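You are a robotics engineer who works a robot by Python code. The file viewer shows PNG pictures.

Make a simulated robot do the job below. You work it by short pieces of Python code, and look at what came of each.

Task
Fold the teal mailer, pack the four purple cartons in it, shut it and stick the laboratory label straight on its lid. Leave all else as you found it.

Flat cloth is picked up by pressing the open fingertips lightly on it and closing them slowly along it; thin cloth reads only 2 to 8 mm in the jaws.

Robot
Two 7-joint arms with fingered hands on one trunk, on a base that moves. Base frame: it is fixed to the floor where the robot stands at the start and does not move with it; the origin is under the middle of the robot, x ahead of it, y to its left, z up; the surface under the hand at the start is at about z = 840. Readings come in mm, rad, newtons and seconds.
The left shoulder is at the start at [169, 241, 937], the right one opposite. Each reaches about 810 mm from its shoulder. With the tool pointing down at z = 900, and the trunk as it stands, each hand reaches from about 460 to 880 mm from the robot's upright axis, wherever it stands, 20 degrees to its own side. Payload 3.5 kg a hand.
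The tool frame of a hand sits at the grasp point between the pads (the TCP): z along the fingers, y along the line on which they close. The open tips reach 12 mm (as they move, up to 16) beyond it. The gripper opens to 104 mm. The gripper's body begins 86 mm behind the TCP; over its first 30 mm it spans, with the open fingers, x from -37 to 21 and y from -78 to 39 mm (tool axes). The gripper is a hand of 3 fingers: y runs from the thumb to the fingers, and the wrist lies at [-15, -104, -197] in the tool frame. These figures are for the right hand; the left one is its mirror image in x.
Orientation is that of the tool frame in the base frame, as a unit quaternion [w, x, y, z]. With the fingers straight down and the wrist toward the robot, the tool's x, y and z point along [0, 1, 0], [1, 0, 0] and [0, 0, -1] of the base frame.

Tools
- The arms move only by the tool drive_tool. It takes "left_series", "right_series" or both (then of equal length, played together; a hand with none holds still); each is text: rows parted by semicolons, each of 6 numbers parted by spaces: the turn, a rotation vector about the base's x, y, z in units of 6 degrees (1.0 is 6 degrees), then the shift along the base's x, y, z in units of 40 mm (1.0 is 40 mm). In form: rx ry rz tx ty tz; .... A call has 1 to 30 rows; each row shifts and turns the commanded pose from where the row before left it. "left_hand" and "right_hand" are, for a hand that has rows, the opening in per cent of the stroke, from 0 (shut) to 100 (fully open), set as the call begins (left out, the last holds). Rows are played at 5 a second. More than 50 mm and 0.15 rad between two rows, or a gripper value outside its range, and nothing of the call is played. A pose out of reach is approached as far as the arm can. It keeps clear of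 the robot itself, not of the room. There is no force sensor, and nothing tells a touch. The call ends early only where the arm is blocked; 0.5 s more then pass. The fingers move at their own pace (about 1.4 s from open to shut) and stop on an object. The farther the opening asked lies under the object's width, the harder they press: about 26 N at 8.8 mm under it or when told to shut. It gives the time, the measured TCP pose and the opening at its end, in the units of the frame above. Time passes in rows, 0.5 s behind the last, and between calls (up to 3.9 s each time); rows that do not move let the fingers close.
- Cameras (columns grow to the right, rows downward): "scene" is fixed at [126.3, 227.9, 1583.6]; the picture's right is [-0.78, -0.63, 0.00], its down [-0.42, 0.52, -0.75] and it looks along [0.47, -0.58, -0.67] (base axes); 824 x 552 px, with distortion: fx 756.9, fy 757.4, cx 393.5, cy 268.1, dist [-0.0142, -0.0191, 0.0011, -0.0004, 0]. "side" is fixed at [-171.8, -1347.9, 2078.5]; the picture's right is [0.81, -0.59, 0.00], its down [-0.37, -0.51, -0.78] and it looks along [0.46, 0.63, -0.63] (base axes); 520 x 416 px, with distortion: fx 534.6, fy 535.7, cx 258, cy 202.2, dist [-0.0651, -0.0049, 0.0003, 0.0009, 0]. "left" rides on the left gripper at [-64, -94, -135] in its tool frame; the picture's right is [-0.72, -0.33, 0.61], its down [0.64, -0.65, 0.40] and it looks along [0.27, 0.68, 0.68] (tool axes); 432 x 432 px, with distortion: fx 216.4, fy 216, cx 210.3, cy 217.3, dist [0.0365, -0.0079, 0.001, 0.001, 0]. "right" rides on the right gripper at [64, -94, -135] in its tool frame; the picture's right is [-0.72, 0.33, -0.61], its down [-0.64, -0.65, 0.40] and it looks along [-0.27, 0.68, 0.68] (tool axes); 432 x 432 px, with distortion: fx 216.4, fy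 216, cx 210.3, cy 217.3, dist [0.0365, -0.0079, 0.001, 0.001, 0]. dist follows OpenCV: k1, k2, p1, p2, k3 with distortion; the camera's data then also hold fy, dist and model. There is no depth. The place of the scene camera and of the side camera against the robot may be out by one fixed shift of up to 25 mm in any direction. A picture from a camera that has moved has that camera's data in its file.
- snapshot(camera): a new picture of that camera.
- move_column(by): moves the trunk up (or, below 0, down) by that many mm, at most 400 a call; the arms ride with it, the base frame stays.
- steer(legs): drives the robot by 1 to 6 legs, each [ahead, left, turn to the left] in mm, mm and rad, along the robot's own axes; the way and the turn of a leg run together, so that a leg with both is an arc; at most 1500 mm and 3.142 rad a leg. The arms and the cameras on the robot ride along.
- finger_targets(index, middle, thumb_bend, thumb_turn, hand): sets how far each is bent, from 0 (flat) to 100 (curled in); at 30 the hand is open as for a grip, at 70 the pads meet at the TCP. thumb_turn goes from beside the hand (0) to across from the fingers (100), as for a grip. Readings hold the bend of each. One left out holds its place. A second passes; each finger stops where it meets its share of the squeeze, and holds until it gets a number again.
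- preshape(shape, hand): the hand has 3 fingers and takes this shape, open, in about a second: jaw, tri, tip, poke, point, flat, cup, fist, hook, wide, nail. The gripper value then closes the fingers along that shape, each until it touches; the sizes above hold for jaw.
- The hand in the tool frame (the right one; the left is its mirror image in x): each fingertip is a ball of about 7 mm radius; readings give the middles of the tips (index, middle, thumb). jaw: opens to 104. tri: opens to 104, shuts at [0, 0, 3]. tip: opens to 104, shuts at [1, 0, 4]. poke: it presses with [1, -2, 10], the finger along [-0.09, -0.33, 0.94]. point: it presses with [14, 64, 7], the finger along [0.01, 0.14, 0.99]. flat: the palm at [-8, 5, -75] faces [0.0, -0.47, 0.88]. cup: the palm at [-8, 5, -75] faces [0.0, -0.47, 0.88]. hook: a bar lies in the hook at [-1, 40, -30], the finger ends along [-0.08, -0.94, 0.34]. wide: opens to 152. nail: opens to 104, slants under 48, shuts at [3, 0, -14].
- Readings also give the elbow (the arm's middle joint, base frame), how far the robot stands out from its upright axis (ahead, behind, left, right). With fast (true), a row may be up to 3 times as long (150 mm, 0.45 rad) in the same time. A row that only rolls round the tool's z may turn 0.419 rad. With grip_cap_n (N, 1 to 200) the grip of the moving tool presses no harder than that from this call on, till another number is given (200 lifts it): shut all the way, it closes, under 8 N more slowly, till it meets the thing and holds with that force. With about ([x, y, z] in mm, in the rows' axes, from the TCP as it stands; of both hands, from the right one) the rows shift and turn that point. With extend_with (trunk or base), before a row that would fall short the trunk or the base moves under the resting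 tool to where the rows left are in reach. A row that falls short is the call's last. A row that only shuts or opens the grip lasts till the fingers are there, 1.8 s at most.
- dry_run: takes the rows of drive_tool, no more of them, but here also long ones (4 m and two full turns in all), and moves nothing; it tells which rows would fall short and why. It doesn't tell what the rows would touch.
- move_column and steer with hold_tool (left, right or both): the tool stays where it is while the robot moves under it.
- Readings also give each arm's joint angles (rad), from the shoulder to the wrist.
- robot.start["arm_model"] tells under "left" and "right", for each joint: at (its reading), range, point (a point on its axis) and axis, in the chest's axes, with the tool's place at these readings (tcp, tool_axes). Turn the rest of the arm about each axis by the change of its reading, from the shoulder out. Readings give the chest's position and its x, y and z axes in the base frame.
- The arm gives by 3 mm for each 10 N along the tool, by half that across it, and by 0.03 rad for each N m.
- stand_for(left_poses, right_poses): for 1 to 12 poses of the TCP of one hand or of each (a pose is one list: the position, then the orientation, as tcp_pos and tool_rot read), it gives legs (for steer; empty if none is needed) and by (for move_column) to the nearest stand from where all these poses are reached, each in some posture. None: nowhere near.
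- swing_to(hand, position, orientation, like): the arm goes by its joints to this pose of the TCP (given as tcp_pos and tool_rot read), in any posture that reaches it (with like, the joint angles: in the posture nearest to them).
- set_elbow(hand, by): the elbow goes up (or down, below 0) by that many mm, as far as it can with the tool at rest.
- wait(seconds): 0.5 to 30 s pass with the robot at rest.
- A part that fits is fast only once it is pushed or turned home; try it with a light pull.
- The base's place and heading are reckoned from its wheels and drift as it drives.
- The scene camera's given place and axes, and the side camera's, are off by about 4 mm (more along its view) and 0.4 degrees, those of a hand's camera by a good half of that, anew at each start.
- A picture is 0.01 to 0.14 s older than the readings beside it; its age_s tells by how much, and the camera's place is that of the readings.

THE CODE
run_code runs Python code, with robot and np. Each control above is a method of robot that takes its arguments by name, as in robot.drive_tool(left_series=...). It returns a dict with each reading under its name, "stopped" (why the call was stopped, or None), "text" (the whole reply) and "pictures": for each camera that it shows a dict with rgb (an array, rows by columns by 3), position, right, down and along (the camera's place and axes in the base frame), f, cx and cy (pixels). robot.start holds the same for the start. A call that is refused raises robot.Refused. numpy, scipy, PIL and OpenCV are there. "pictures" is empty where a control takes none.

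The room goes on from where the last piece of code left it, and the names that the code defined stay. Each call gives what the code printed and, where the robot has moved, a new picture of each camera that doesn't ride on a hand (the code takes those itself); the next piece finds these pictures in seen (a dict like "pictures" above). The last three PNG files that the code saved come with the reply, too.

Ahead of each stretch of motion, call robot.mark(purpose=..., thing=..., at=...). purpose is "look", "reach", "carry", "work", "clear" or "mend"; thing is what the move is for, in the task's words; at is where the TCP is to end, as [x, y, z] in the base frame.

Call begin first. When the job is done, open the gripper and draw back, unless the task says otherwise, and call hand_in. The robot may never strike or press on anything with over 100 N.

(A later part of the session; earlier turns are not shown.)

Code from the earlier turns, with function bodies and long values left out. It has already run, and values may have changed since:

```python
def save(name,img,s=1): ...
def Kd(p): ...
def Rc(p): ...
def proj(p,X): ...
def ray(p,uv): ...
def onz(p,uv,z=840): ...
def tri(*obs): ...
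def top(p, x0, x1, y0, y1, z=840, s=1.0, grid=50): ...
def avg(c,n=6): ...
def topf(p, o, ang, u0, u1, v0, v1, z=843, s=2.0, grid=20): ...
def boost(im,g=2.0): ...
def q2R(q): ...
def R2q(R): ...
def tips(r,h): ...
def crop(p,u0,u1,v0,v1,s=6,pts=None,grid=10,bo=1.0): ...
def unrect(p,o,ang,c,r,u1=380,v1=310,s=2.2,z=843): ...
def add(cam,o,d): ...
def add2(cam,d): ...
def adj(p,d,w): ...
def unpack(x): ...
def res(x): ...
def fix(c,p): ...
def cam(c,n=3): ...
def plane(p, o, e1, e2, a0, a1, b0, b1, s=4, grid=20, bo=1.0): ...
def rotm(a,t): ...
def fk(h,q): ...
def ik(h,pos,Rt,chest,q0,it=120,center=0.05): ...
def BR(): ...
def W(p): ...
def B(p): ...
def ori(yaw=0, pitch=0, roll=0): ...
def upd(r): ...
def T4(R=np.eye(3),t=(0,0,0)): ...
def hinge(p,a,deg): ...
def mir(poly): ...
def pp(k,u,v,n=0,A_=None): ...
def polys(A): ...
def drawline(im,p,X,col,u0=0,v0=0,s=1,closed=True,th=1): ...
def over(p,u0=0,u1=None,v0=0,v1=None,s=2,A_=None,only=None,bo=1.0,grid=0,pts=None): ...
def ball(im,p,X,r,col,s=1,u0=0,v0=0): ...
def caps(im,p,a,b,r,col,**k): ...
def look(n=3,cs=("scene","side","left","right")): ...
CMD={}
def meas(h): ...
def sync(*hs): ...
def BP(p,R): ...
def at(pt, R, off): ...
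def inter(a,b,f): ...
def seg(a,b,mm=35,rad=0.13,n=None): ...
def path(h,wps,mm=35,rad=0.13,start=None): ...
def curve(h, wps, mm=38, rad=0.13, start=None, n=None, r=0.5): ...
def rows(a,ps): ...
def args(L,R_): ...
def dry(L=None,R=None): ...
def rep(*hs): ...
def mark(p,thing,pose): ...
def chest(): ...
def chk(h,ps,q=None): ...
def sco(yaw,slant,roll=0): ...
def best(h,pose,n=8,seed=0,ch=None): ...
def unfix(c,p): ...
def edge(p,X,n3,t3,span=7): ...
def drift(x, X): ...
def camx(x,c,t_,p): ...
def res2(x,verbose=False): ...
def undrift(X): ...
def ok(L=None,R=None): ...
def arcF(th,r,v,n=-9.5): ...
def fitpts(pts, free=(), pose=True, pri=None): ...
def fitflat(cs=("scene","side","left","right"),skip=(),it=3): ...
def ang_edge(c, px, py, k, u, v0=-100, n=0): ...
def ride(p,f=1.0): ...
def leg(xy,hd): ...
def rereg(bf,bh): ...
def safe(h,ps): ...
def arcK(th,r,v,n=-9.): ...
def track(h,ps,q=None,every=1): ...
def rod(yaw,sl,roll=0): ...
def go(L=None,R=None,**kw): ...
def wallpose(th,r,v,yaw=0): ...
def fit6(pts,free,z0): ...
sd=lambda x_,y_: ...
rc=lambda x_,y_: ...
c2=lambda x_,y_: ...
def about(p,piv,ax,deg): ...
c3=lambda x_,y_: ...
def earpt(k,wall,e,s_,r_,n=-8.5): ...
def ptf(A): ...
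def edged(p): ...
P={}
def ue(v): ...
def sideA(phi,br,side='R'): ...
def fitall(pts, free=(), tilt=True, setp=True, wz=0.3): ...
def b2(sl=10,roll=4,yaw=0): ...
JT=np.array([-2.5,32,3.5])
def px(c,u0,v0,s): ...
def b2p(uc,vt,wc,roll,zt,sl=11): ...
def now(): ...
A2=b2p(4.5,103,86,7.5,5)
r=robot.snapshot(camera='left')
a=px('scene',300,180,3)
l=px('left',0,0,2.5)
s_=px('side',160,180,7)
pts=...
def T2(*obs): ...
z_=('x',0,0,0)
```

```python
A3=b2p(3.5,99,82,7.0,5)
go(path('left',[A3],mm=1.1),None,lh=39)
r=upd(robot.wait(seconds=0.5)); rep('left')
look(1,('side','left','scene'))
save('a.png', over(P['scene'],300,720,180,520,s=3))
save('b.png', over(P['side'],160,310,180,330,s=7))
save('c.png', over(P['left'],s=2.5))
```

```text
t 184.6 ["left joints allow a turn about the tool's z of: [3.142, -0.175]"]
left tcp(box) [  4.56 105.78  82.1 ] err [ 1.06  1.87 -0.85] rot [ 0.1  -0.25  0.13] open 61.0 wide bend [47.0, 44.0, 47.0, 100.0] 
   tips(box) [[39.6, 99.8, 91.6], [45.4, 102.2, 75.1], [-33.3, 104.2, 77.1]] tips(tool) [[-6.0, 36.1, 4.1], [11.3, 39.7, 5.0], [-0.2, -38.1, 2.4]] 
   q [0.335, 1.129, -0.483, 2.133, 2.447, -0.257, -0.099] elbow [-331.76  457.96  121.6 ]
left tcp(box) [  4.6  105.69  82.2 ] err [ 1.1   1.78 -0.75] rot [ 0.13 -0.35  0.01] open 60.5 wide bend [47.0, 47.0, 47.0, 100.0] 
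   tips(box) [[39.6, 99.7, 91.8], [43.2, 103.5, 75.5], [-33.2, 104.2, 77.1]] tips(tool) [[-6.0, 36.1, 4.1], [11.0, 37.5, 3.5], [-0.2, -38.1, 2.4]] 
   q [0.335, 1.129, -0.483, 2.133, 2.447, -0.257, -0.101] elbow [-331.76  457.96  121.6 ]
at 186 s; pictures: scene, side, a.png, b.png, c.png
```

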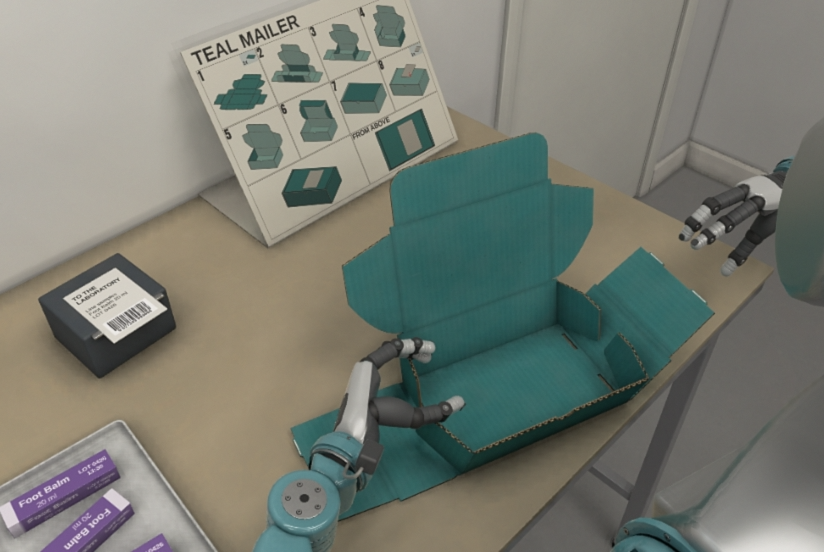

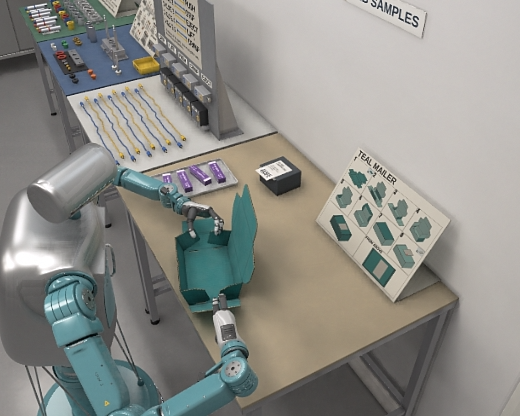

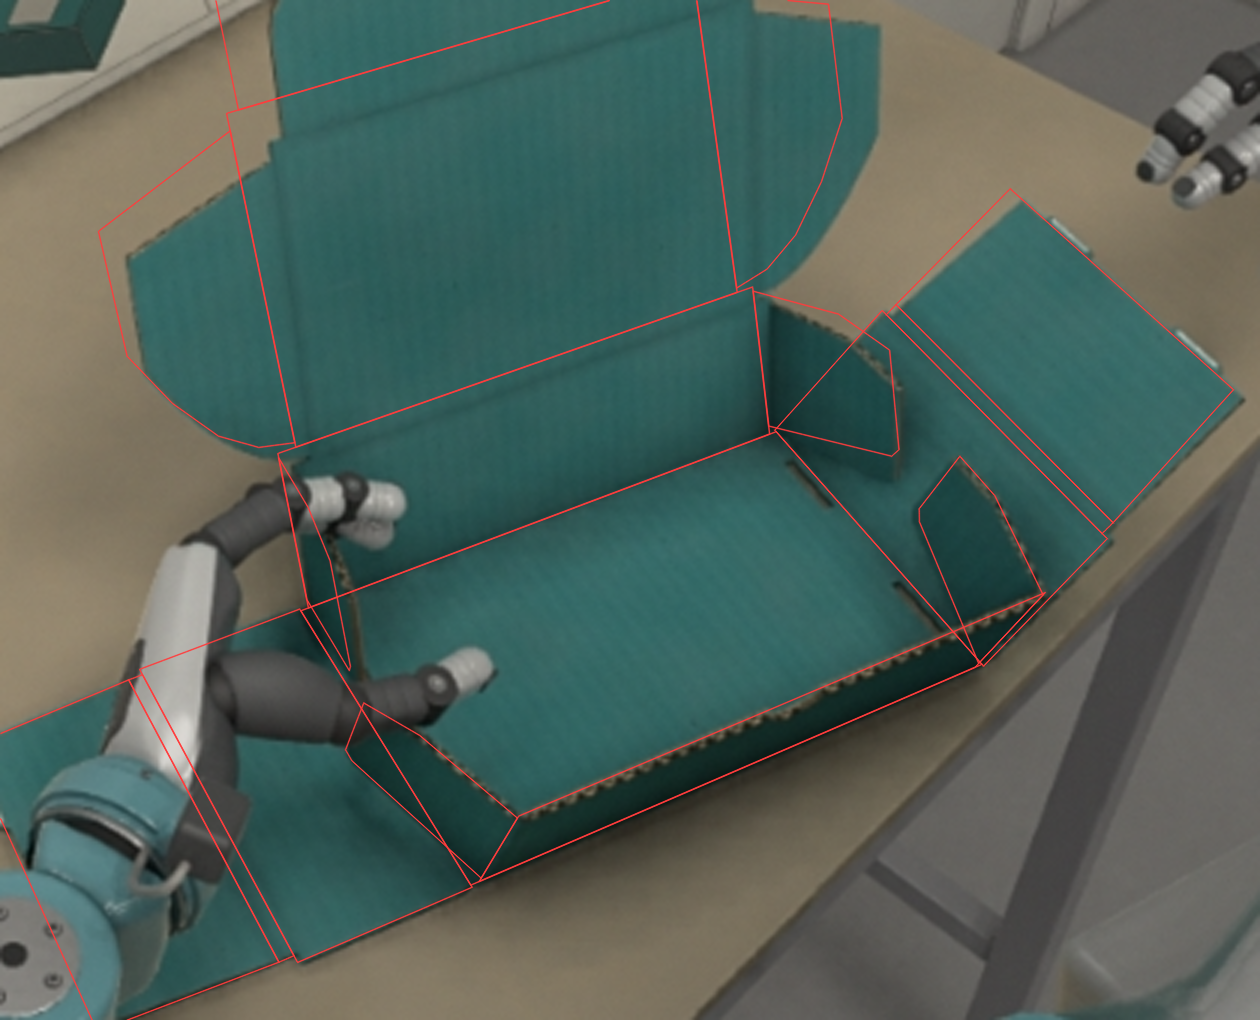

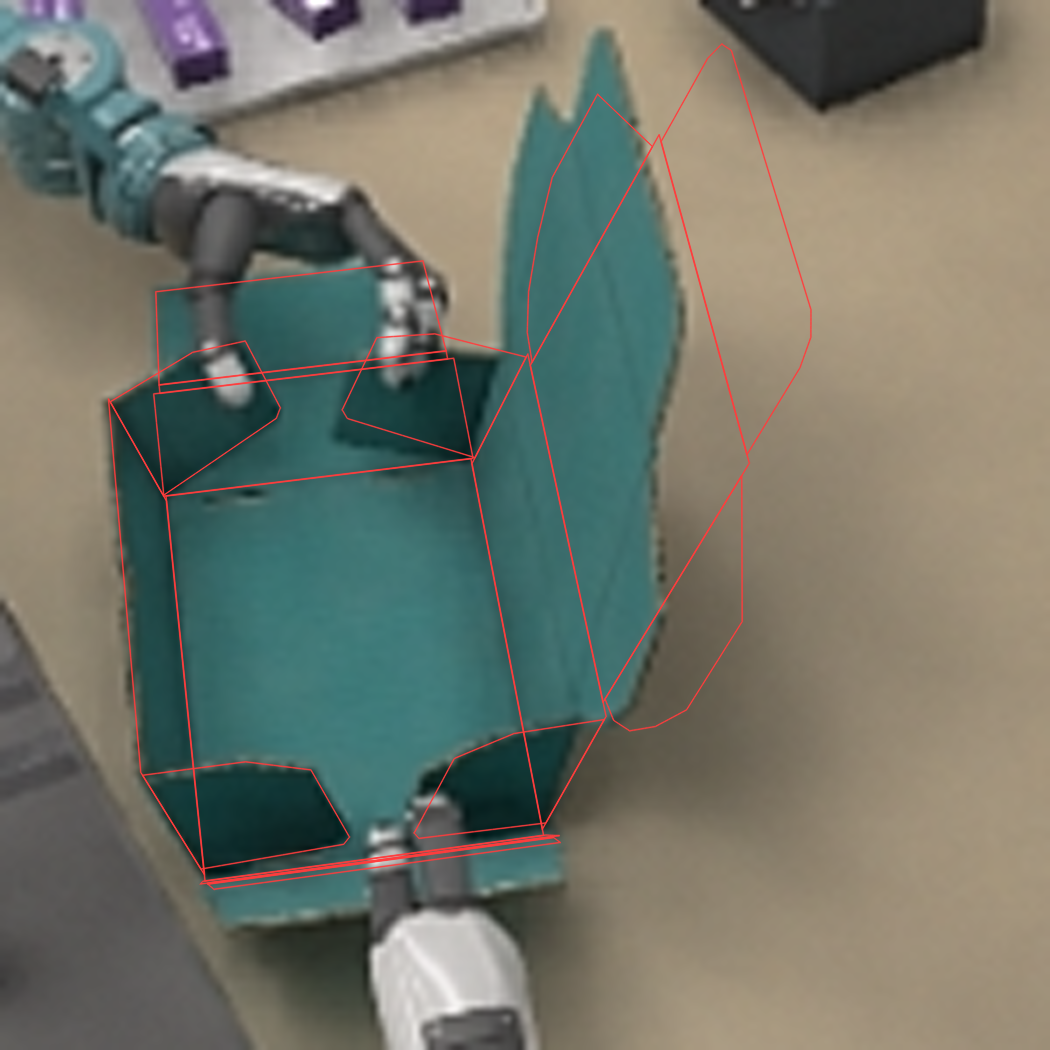

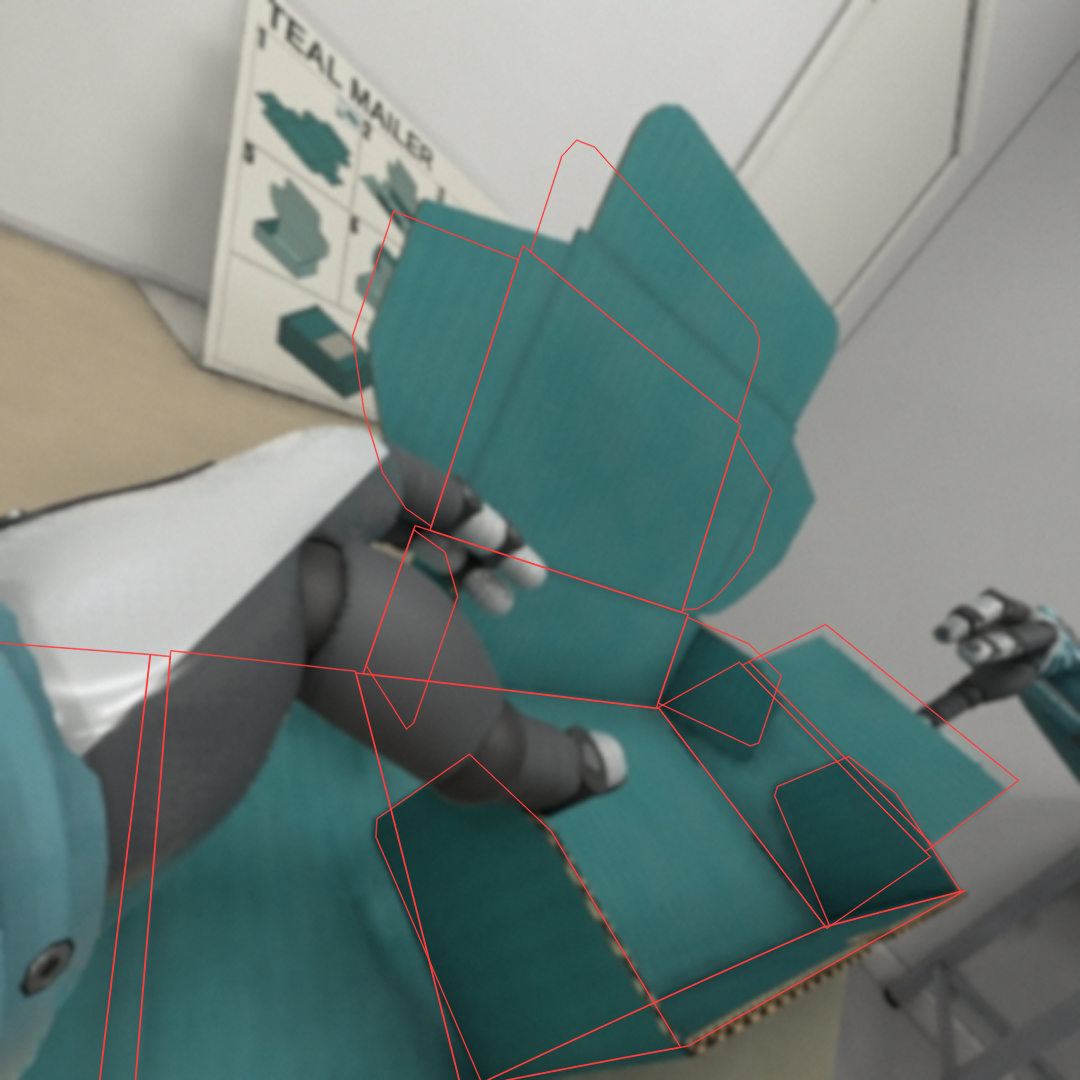

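```python
pts=[a('F',-143,114,0,524,818),a('F',-143,-114,0,1050,595),a('K',143,-114,0,770,301),a('lid',284,106,1.5,269,143),a('DL',256,168,1.5,128,257),a('DR',256,-168,1.5,880,26),a('IR',67,-264,1.5,1021,201),a('IR',-67,-264,0,1244,400),a('OL',-73,189,1.5,299,962),
a('KR',126,-182,0,901,388),a('KR',78,-181,0,895,477),a('FR',-126,-182,0,960,461),a('KL',126,182,0,352,600),
l('F',-143,114,0,686,1051),l('F',-143,-114,0,962,891),l('FL',-78,181,0,375,825),l('K',143,-114,1.5,700,625),l('lid',284,106,1.5,578,229),
s_('KL',78,181,0,333,437),s_('K',143,114,0,497,356),s_('F',-143,114,0,108,402)]
z=fitall(pts,free=('F','K','lid','KR','FR','FL','KL','OR'),tilt=False,setp=True)
print('thumb knuckle screw',T2(a(*z_,436,683),l(*z_,590,757)))
print('idx DIP screw',T2(a(*z_,350,486),l(*z_,515,540)))
for k in('FL','KL'):
    sg=1 if k=='KL' else -1
    print(k,[pp(k,sg*(72+r_),114+s2).round(1) for r_,s2 in((69,0),(66,44),(54,68))])
```

```text
d [-0.5  0.4 -0. ] yaw/pitch/roll [ 0. -0.  0.] {'F': 73.2, 'K': 76.8, 'lid': -2.1, 'KR': 73.7, 'FR': 78.9, 'FL': 67.2, 'KL': 83.4, 'OR': 43.3}
res [('scF', [-1.9, -0.1]), ('scF', [-1.6, -0.4]), ('scDL', [0.9, 2.4]), ('leF', [1.7, 0.3]), ('leK', [1.8, -1.0])]
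{'O': array([ 373.07, -323.52,  840.  ]), 'ang': np.float64(-0.4538603645759206)}
thumb knuckle screw [-41.32 119.42  87.78]
idx DIP screw [ 42.9  109.68 101.42]
FL [array([-91.9, 114. ,  67.6]), array([-52.2, 131.1,  76.4]), array([-27.6, 140.4,  71.3])]
KL [array([ 87.7, 114. ,  68.7]), array([ 44.5, 119.1,  75.7]), array([ 18.5, 121.8,  69.5])]
at 186 s; pictures: none, as the robot has not moved
```

```python
A4=b2p(-8,99,81.3,2.2,5)
go(path('left',[A4],mm=3),None)
r=upd(robot.wait(seconds=0.5))
look(1,('side','left','scene'))
save('a.png', over(P['scene'],300,720,180,520,s=3))
save('b.png', over(P['side'],160,310,180,330,s=7))
save('c.png', over(P['left'],s=2.5))
```

```text
t 189.1 ["left joints allow a turn about the tool's z of: [3.316, 0.0]"]
left tcp(box) [ -8.39 105.3   82.7 ] err [-0.39  1.4   0.45] rot [-0.07 -0.53  0.09] open 60.3 wide bend [47.0, 48.0, 47.0, 100.0] 
   tips(box) [[27.4, 99.9, 89.5], [28.3, 103.5, 72.8], [-46.4, 103.1, 80.7]] tips(tool) [[-6.0, 36.1, 4.1], [11.1, 36.2, 3.8], [-0.2, -38.1, 2.4]] 
   q [0.326, 1.211, -0.515, 2.194, 2.464, -0.192, -0.023] elbow [-332.68  465.82  141.3 ]
at 190 s; pictures: scene, side, a.png, b.png, c.png
```

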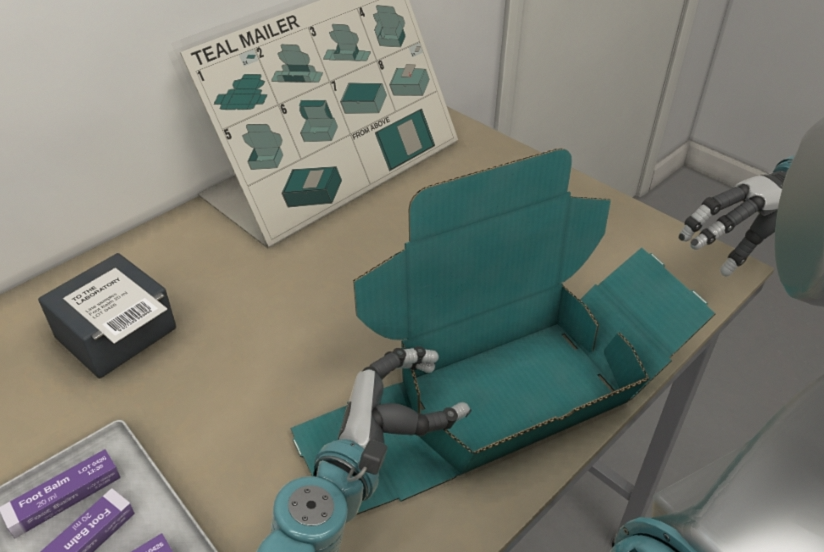

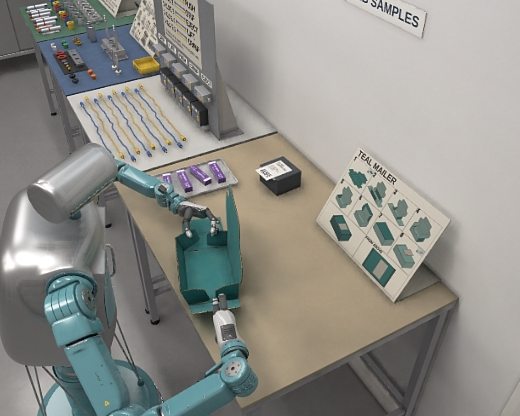

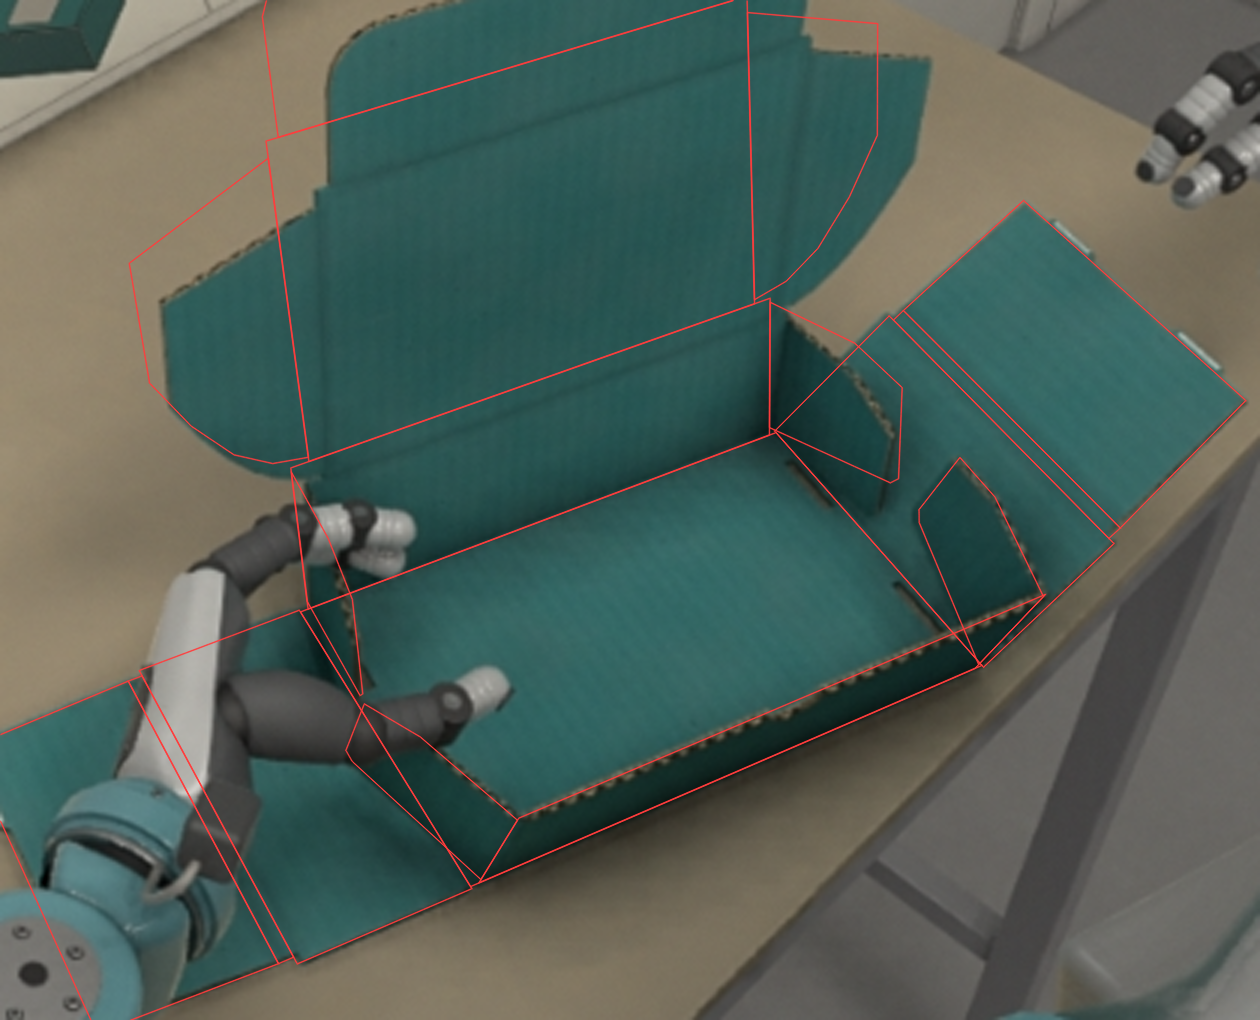

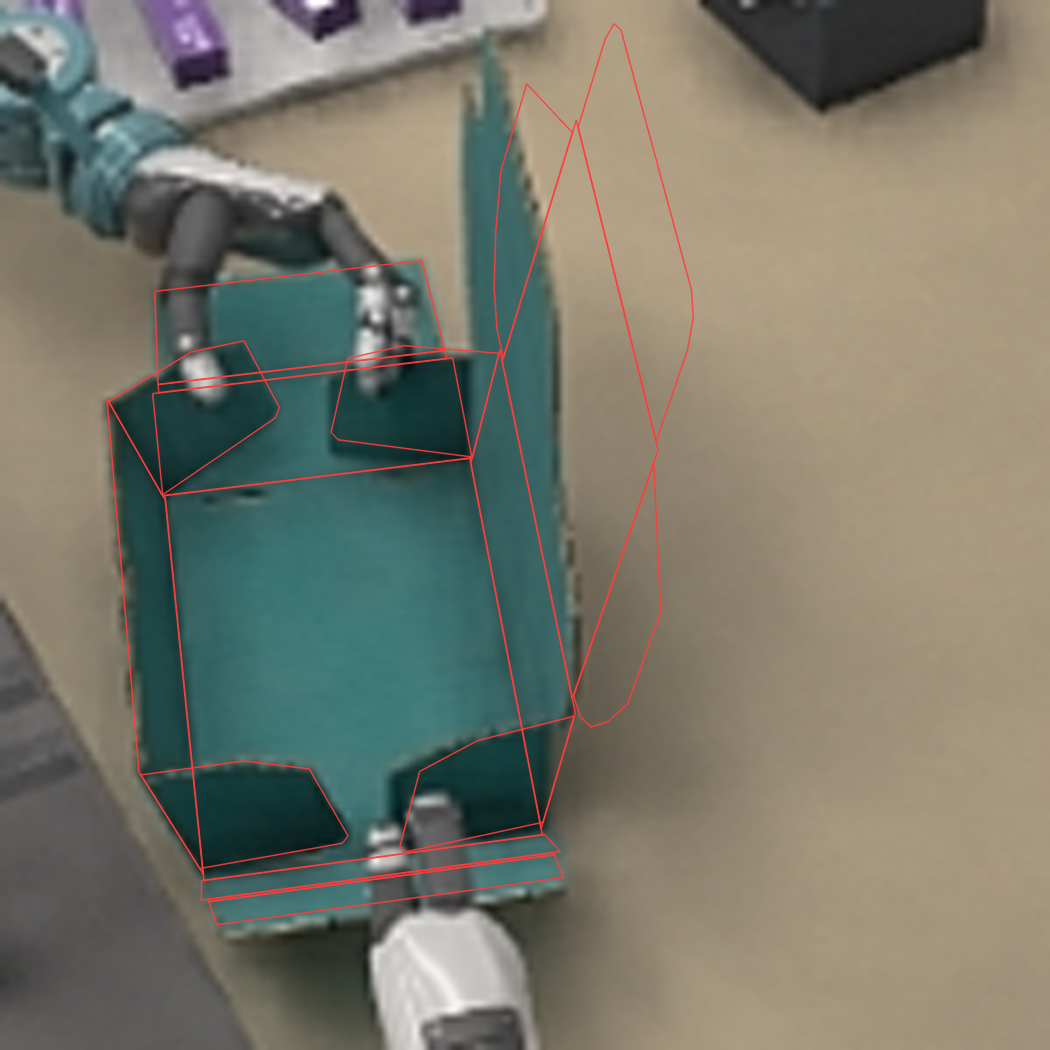

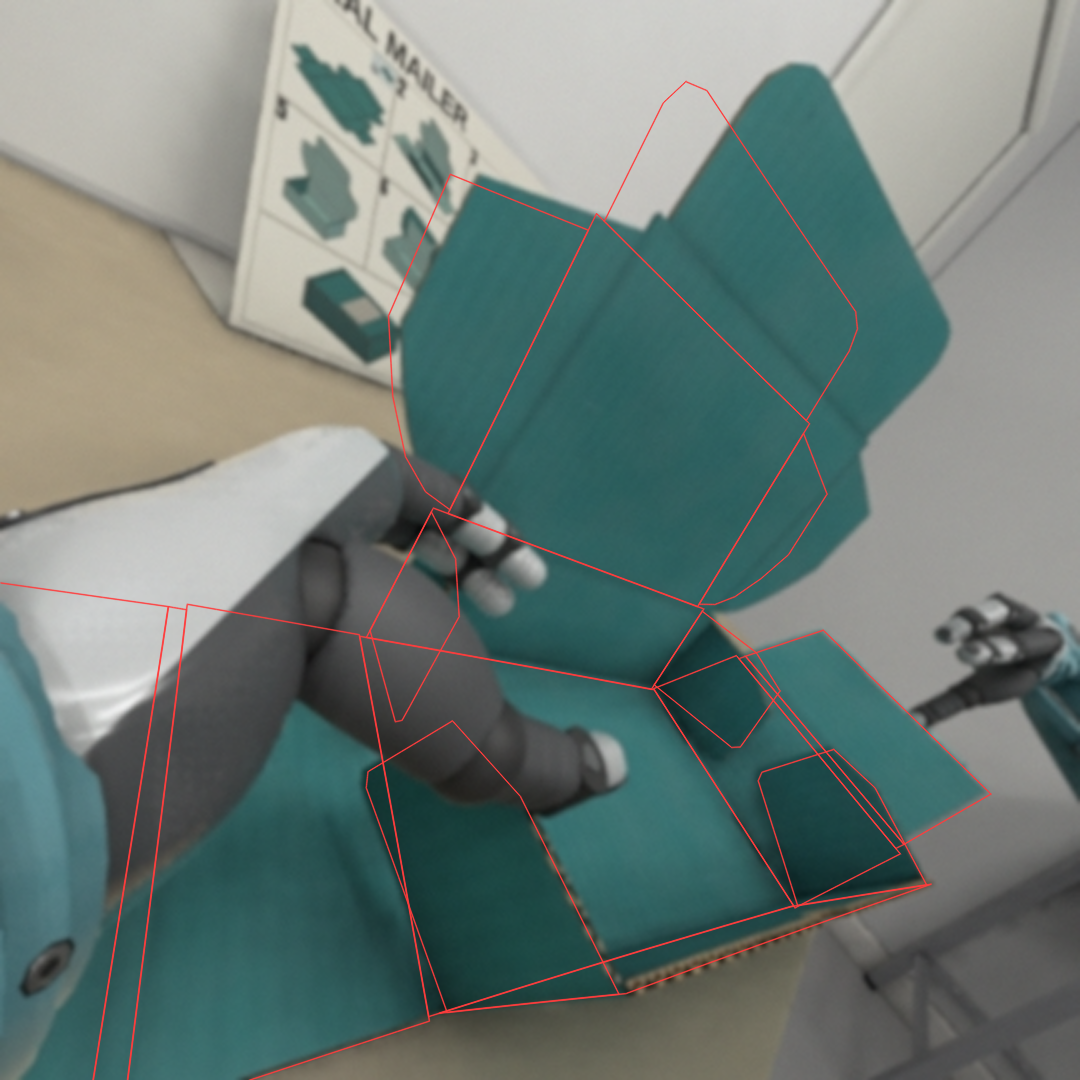

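```python
A5=b2p(2.5,96,75.5,7.9,5)
go(path('left',[A5],mm=2.2),None,lh=21)
r=upd(robot.wait(seconds=0.5)); rep('left')
look(1,('side','left','scene'))
save('a.png', over(P['scene'],300,720,180,520,s=3))
save('b.png', over(P['side'],160,310,180,330,s=7))
save('c.png', over(P['left'],s=2.5))
```

```text
t 194.1 ["left joints allow a turn about the tool's z of: [3.142, -0.175]"]
left tcp(box) [  1.65 102.52  78.1 ] err [-0.85  1.61  1.65] rot [ 0.12 -0.27 -0.29] open 31.7 wide bend [58.0, 58.0, 58.0, 100.0] 
   tips(box) [[23.4, 97.0, 86.6], [25.4, 99.6, 69.9], [-21.3, 99.8, 74.1]] tips(tool) [[-6.2, 22.9, 3.7], [10.8, 22.5, 4.4], [0.1, -23.2, 3.5]] 
   q [0.312, 1.1, -0.464, 2.121, 2.429, -0.276, -0.119] elbow [-331.64  453.87  110.9 ]
left tcp(box) [  1.65 102.52  78.3 ] err [-0.85  1.61  1.85] rot [ 0.14 -0.39 -0.19] open 33.1 wide bend [58.0, 57.0, 57.0, 100.0] 
   tips(box) [[23.4, 97.0, 86.8], [25.9, 100.4, 70.5], [-23.5, 99.9, 73.9]] tips(tool) [[-6.2, 22.9, 3.7], [10.7, 23.0, 3.5], [0.1, -25.4, 3.5]] 
   q [0.312, 1.098, -0.463, 2.121, 2.429, -0.278, -0.12] elbow [-334.09  450.67  112.8 ]
at 195 s; pictures: scene, side, a.png, b.png, c.png
```

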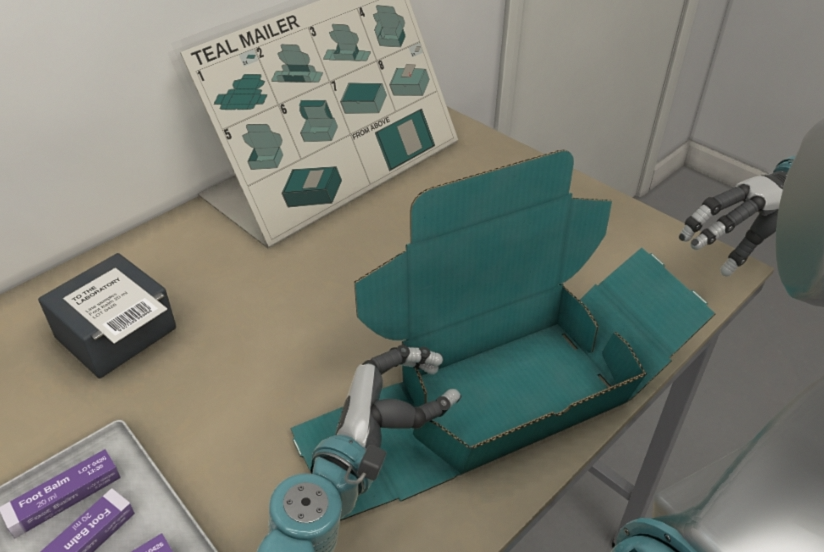

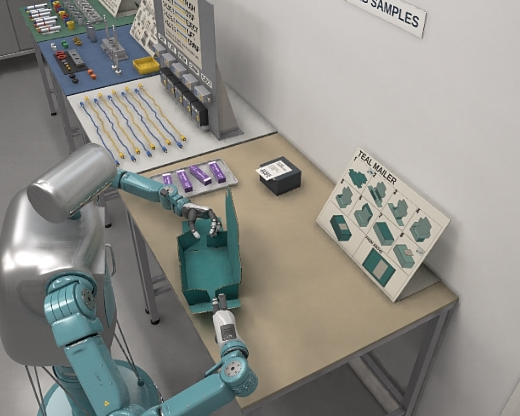

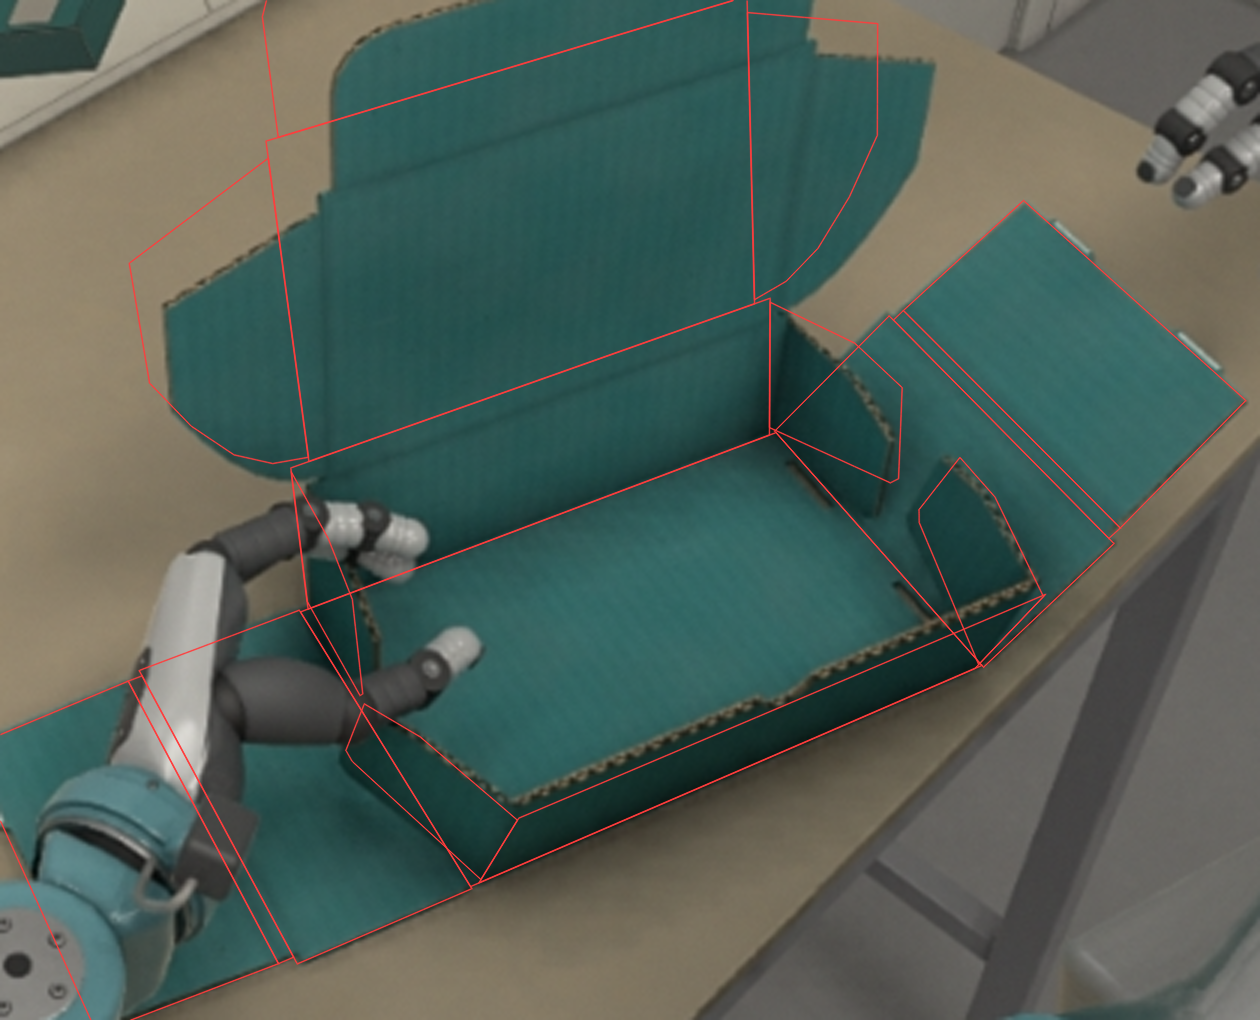

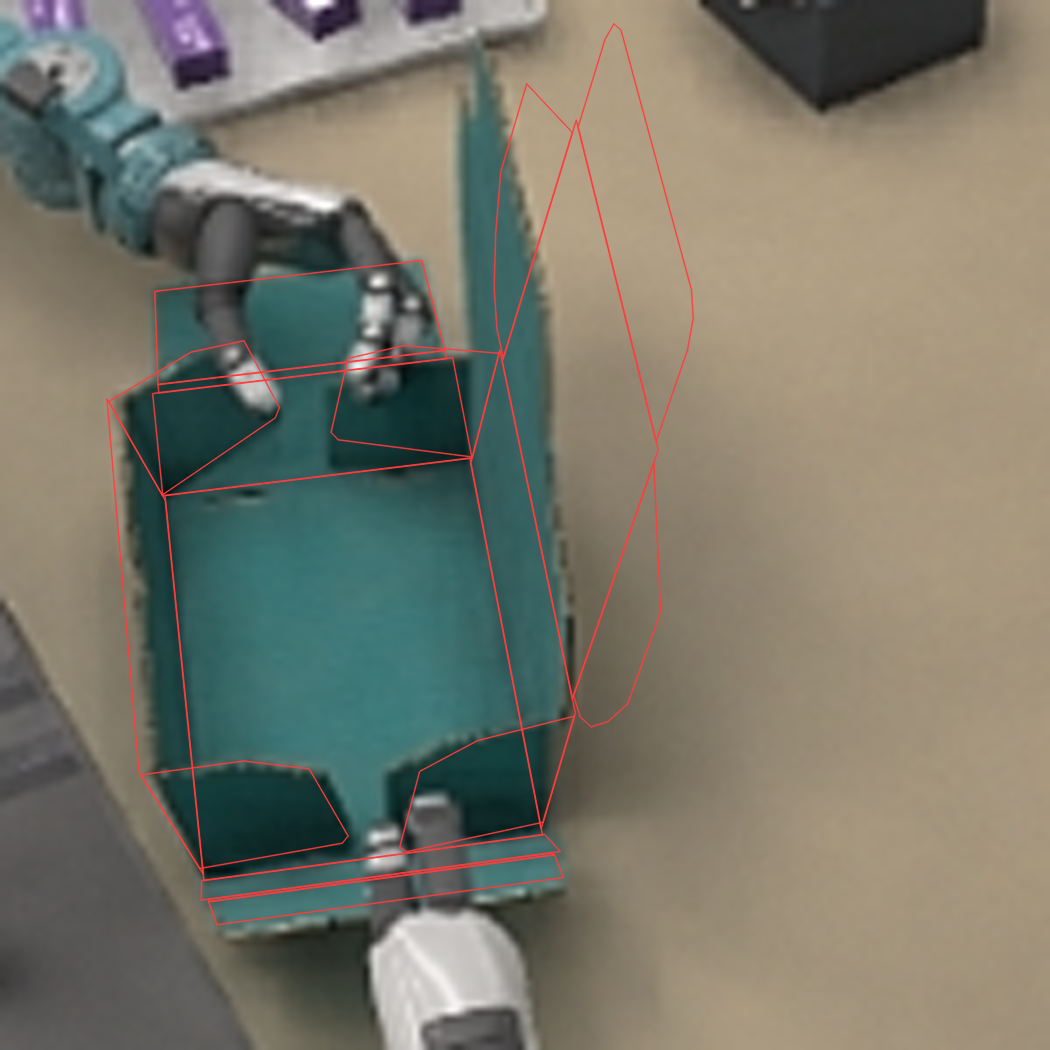

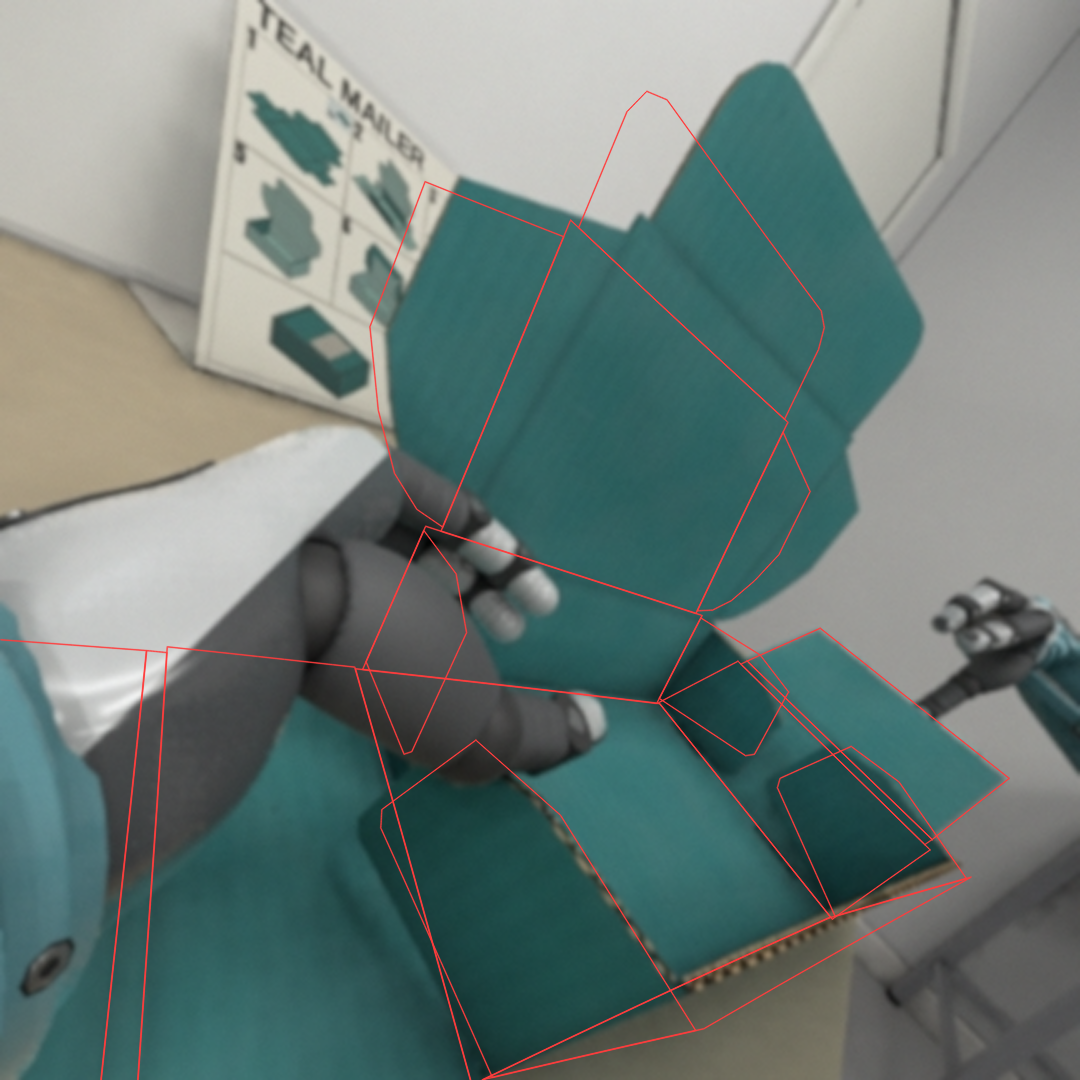

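```python
pts=[a('F',-143,114,0,515,803),a('F',-143,-114,0,1041,583),a('K',143,-114,0,792,313),a('lid',284,106,1.5,320,194),a('DL',256,168,1.5,165,305),a('DR',256,-168,1.5,935,63),a('IR',67,-264,1.5,1021,201),a('IR',-67,-264,0,1246,401),a('OL',-73,189,1.5,299,962),
a('KR',126,-182,0,891,438),a('KR',78,-181,0,877,516),a('FR',-126,-182,0,946,461),a('KL',126,182,0,379,637),a('FL',-78,181,0,341,757),
l('F',-143,114,0,681,989),l('F',-143,-114,0,957,866),l('FL',-78,181,0,358,822),l('K',143,-114,1.5,712,627),l('lid',284,106,1.5,640,214),
s_('KL',78,181,0,329,465),s_('K',143,114,0,470,358),s_('F',-143,114,0,124,398)]
z=fitall(pts,free=('F','K','lid','KR','FR','FL','KL','OR'),tilt=False,setp=True)
print('thumb knuckle screw',T2(a(*z_,431,669),l(*z_,578,715)))
for k in('FL','KL'):
    sg=1 if k=='KL' else -1
    print(k,[pp(k,sg*(72+r_),114+s2).round(1) for r_,s2 in((69,0),(66,44),(54,68))])
look(3,('side','left','scene','right'))
save('a.png', over(P['scene'],380,500,330,470,s=8))
save('c.png', over(P['left'],120,300,220,432,s=5,bo=1.5))
save('b.png', over(P['right'],80,260,160,320,s=6))
```

```text
d [ 0.3  0.1 -0. ] yaw/pitch/roll [-0.2 -0.   0. ] {'F': 77.5, 'K': 87.6, 'lid': -1.5, 'KR': 84.3, 'FR': 80.5, 'FL': 64.6, 'KL': 88.2, 'OR': 43.4}
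res [('scF', [-2.1, -0.0]), ('scF', [-1.6, -0.1]), ('scDL', [1.3, 3.4]), ('scOL', [-1.5, -0.9]), ('scFR', [-0.2, -1.6]), ('leF', [2.0, -0.1]), ('leF', [1.7, -0.8]), ('leFL', [1.6, 0.1]), ('leK', [2.5, 0.1])]
{'O': array([ 373.37, -323.54,  840.  ]), 'ang': np.float64(-0.4578969061503995)}
thumb knuckle screw [-33.32 116.97  85.42]
FL [array([-86.9, 114. ,  68.9]), array([-47.4, 132.9,  74.5]), array([-23.7, 143.1,  67.5])]
KL [array([ 74.9, 114. ,  70.4]), array([ 30.8, 115.4,  69.3]), array([  6.3, 116.2,  58.3])]
at 200 s; pictures: a.png, c.png, b.png
```

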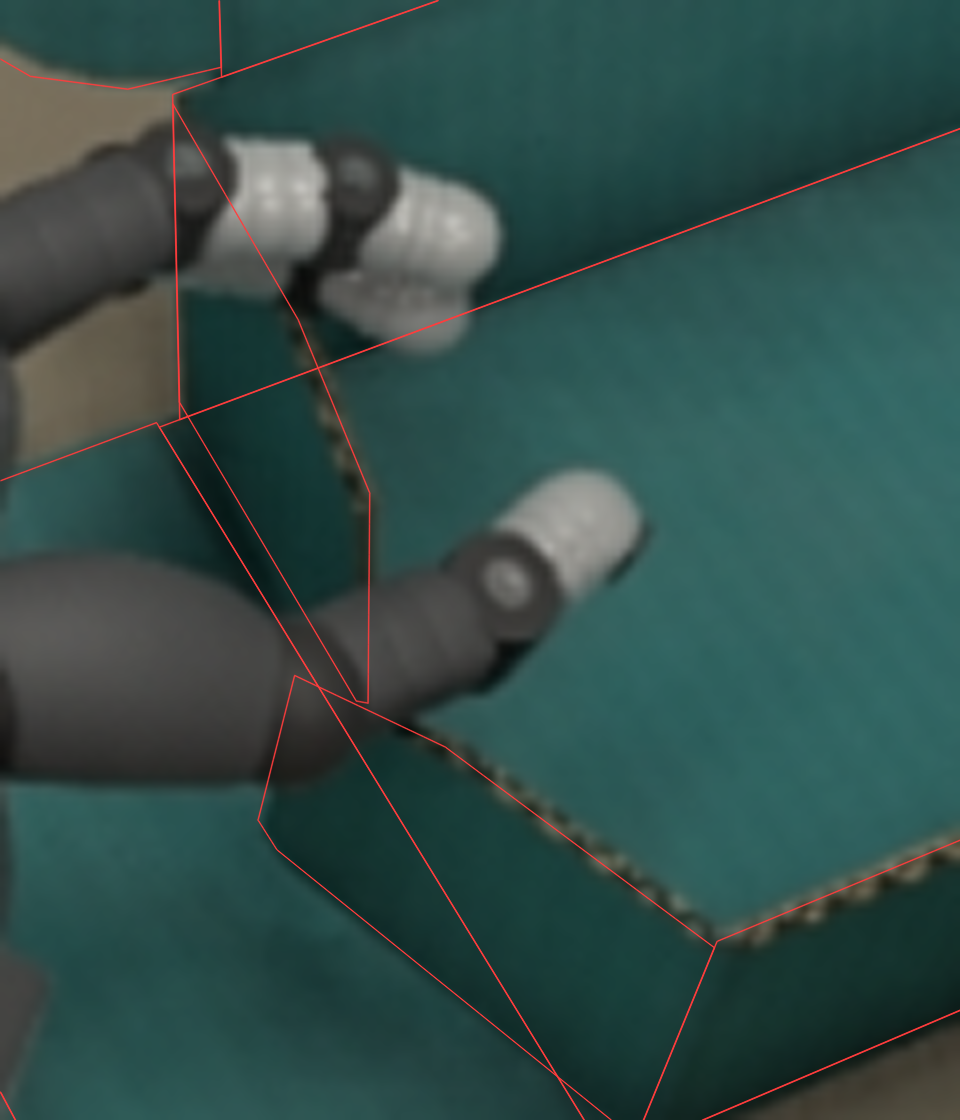

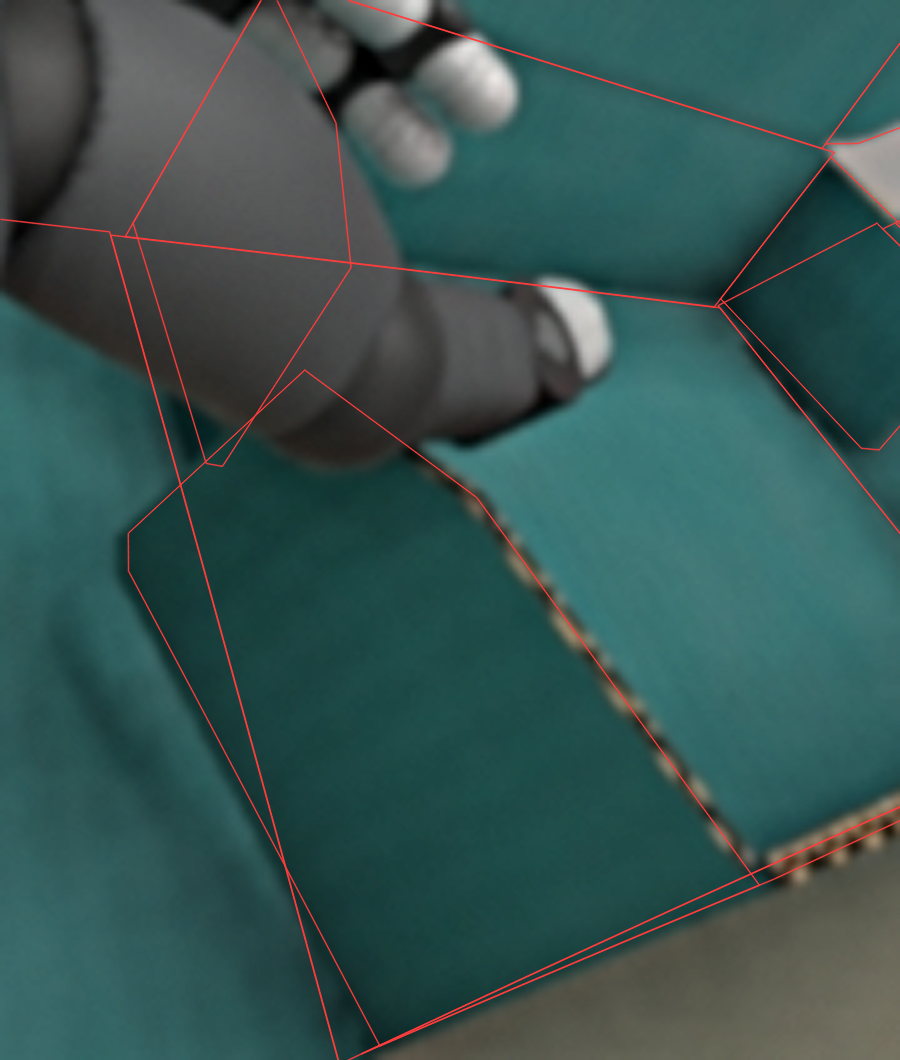

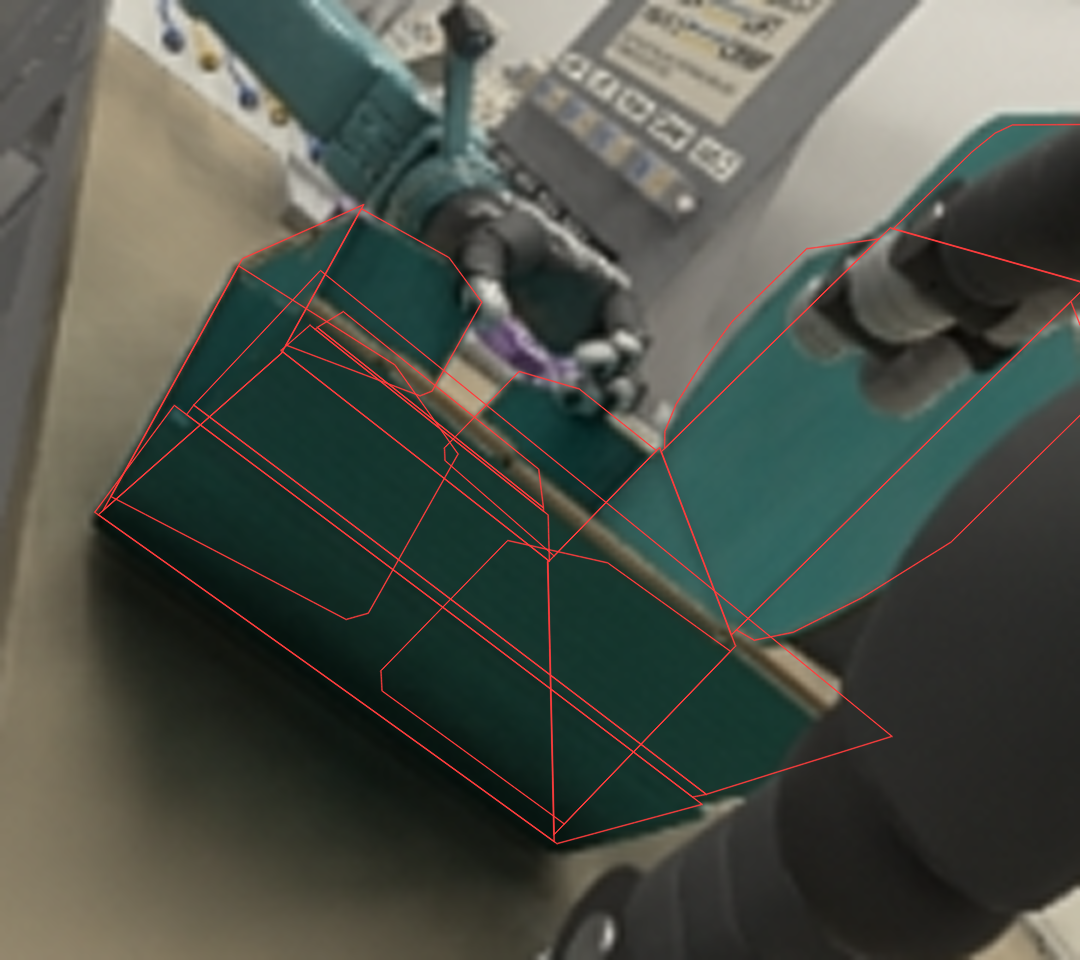

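```python
piv=np.array([36,115,69.5])
def boxrot(pose,piv,Rb,d=(0,0,0)):
    p=B(pose[0]); R=BR().T@pose[1]
    return BP(piv+Rb@(p-piv)+np.array(d,float),Rb@R)
A6=boxrot(CMD['left'],piv,rotm([1,0,0],np.radians(2))@rotm([0,1,0],-np.radians(7.8)),(10,0,0))
# thumb contact motion
pc=np.array([-36,140,71.5]); print(piv+rotm([1,0,0],np.radians(2))@rotm([0,1,0],-np.radians(7.8))@(pc-piv)+[10,0,0]-pc)
Lp=curve('left',[A6],n=8)
Rp=curve('right',[at([0,-268,112],ori(90,49),JT),at([0,-244,80],ori(90,52),JT)],n=8)
track('left',Lp,every=7); track('right',Rp,every=7)
mark('work','front wall of the teal mailer',A6)
go(Lp,Rp,lh=11,rh=48)
look(1,('side','left','scene','right'))
save('a.png', over(P['scene'],300,760,180,520,s=3))
save('b.png', over(P['side'],160,310,180,330,s=7))
save('c.png', over(P['left'],s=2.5))
```

```text
[10.39  0.26 -8.91]
0 0 0.00 mg0.40 [ 0.25  1.   -0.35  2.11  2.18 -0.35  0.07] el [-343.  437.   89.] wr [-99. 300.  84.]
7 0 0.00 mg0.45 [ 0.16  0.58 -0.02  2.06  1.77 -0.74  0.17] el [-357.  352.    5.] wr [-91. 300.  73.]
0 0 0.00 mg0.50 [ 0.56  0.83  0.    1.69  2.27 -1.51 -1.15] el [-242. -512.   75.] wr [  21. -497.  169.]
7 0 0.00 mg0.45 [ 0.44  0.65  0.08  1.65  2.19 -1.56 -1.25] el [-259. -474.   30.] wr [  13. -486.   96.]
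t 202.0 ["left joints allow a turn about the tool's z of: [3.142, -0.175]", "right joints allow a turn about the tool's z of: [1.396, -1.92]"]
left tcp(box) [  9.86 102.67  72.8 ] err [-1.33  1.94  1.55] rot [ 0.22 -0.43 -0.19] open 14.8 wide bend [63.0, 62.0, 65.0, 100.0] 
   tips(box) [[22.0, 96.8, 81.8], [29.2, 100.5, 66.3], [-6.7, 99.5, 66.8]] tips(tool) [[-6.4, 14.4, 4.0], [10.9, 16.9, 4.1], [0.3, -17.4, 4.0]] 
   q [0.281, 0.993, -0.394, 2.066, 2.382, -0.346, -0.257] elbow [-336.43  435.7    84.4 ]
right tcp(box) [  -2.47 -267.51   57.1 ] err [ 0.03 -1.05  0.16] rot [-0.19 -0.2  -0.08] open 50.1 jaw bend [51.0, 50.0, 52.0, 100.0] 
   tips(box) [[-8.2, -244.9, 80.1], [7.6, -243.8, 80.7], [-2.2, -285.5, 29.2]] tips(tool) [[5.7, 32.1, 3.5], [-10.1, 33.2, 4.1], [-0.2, -33.1, 3.1]] 
   q [0.428, 0.775, -0.033, 1.651, 2.313, -1.457, -1.335] elbow [-264.6  -503.39   49.3 ]
at 202 s; pictures: scene, side, a.png, b.png, c.png
```

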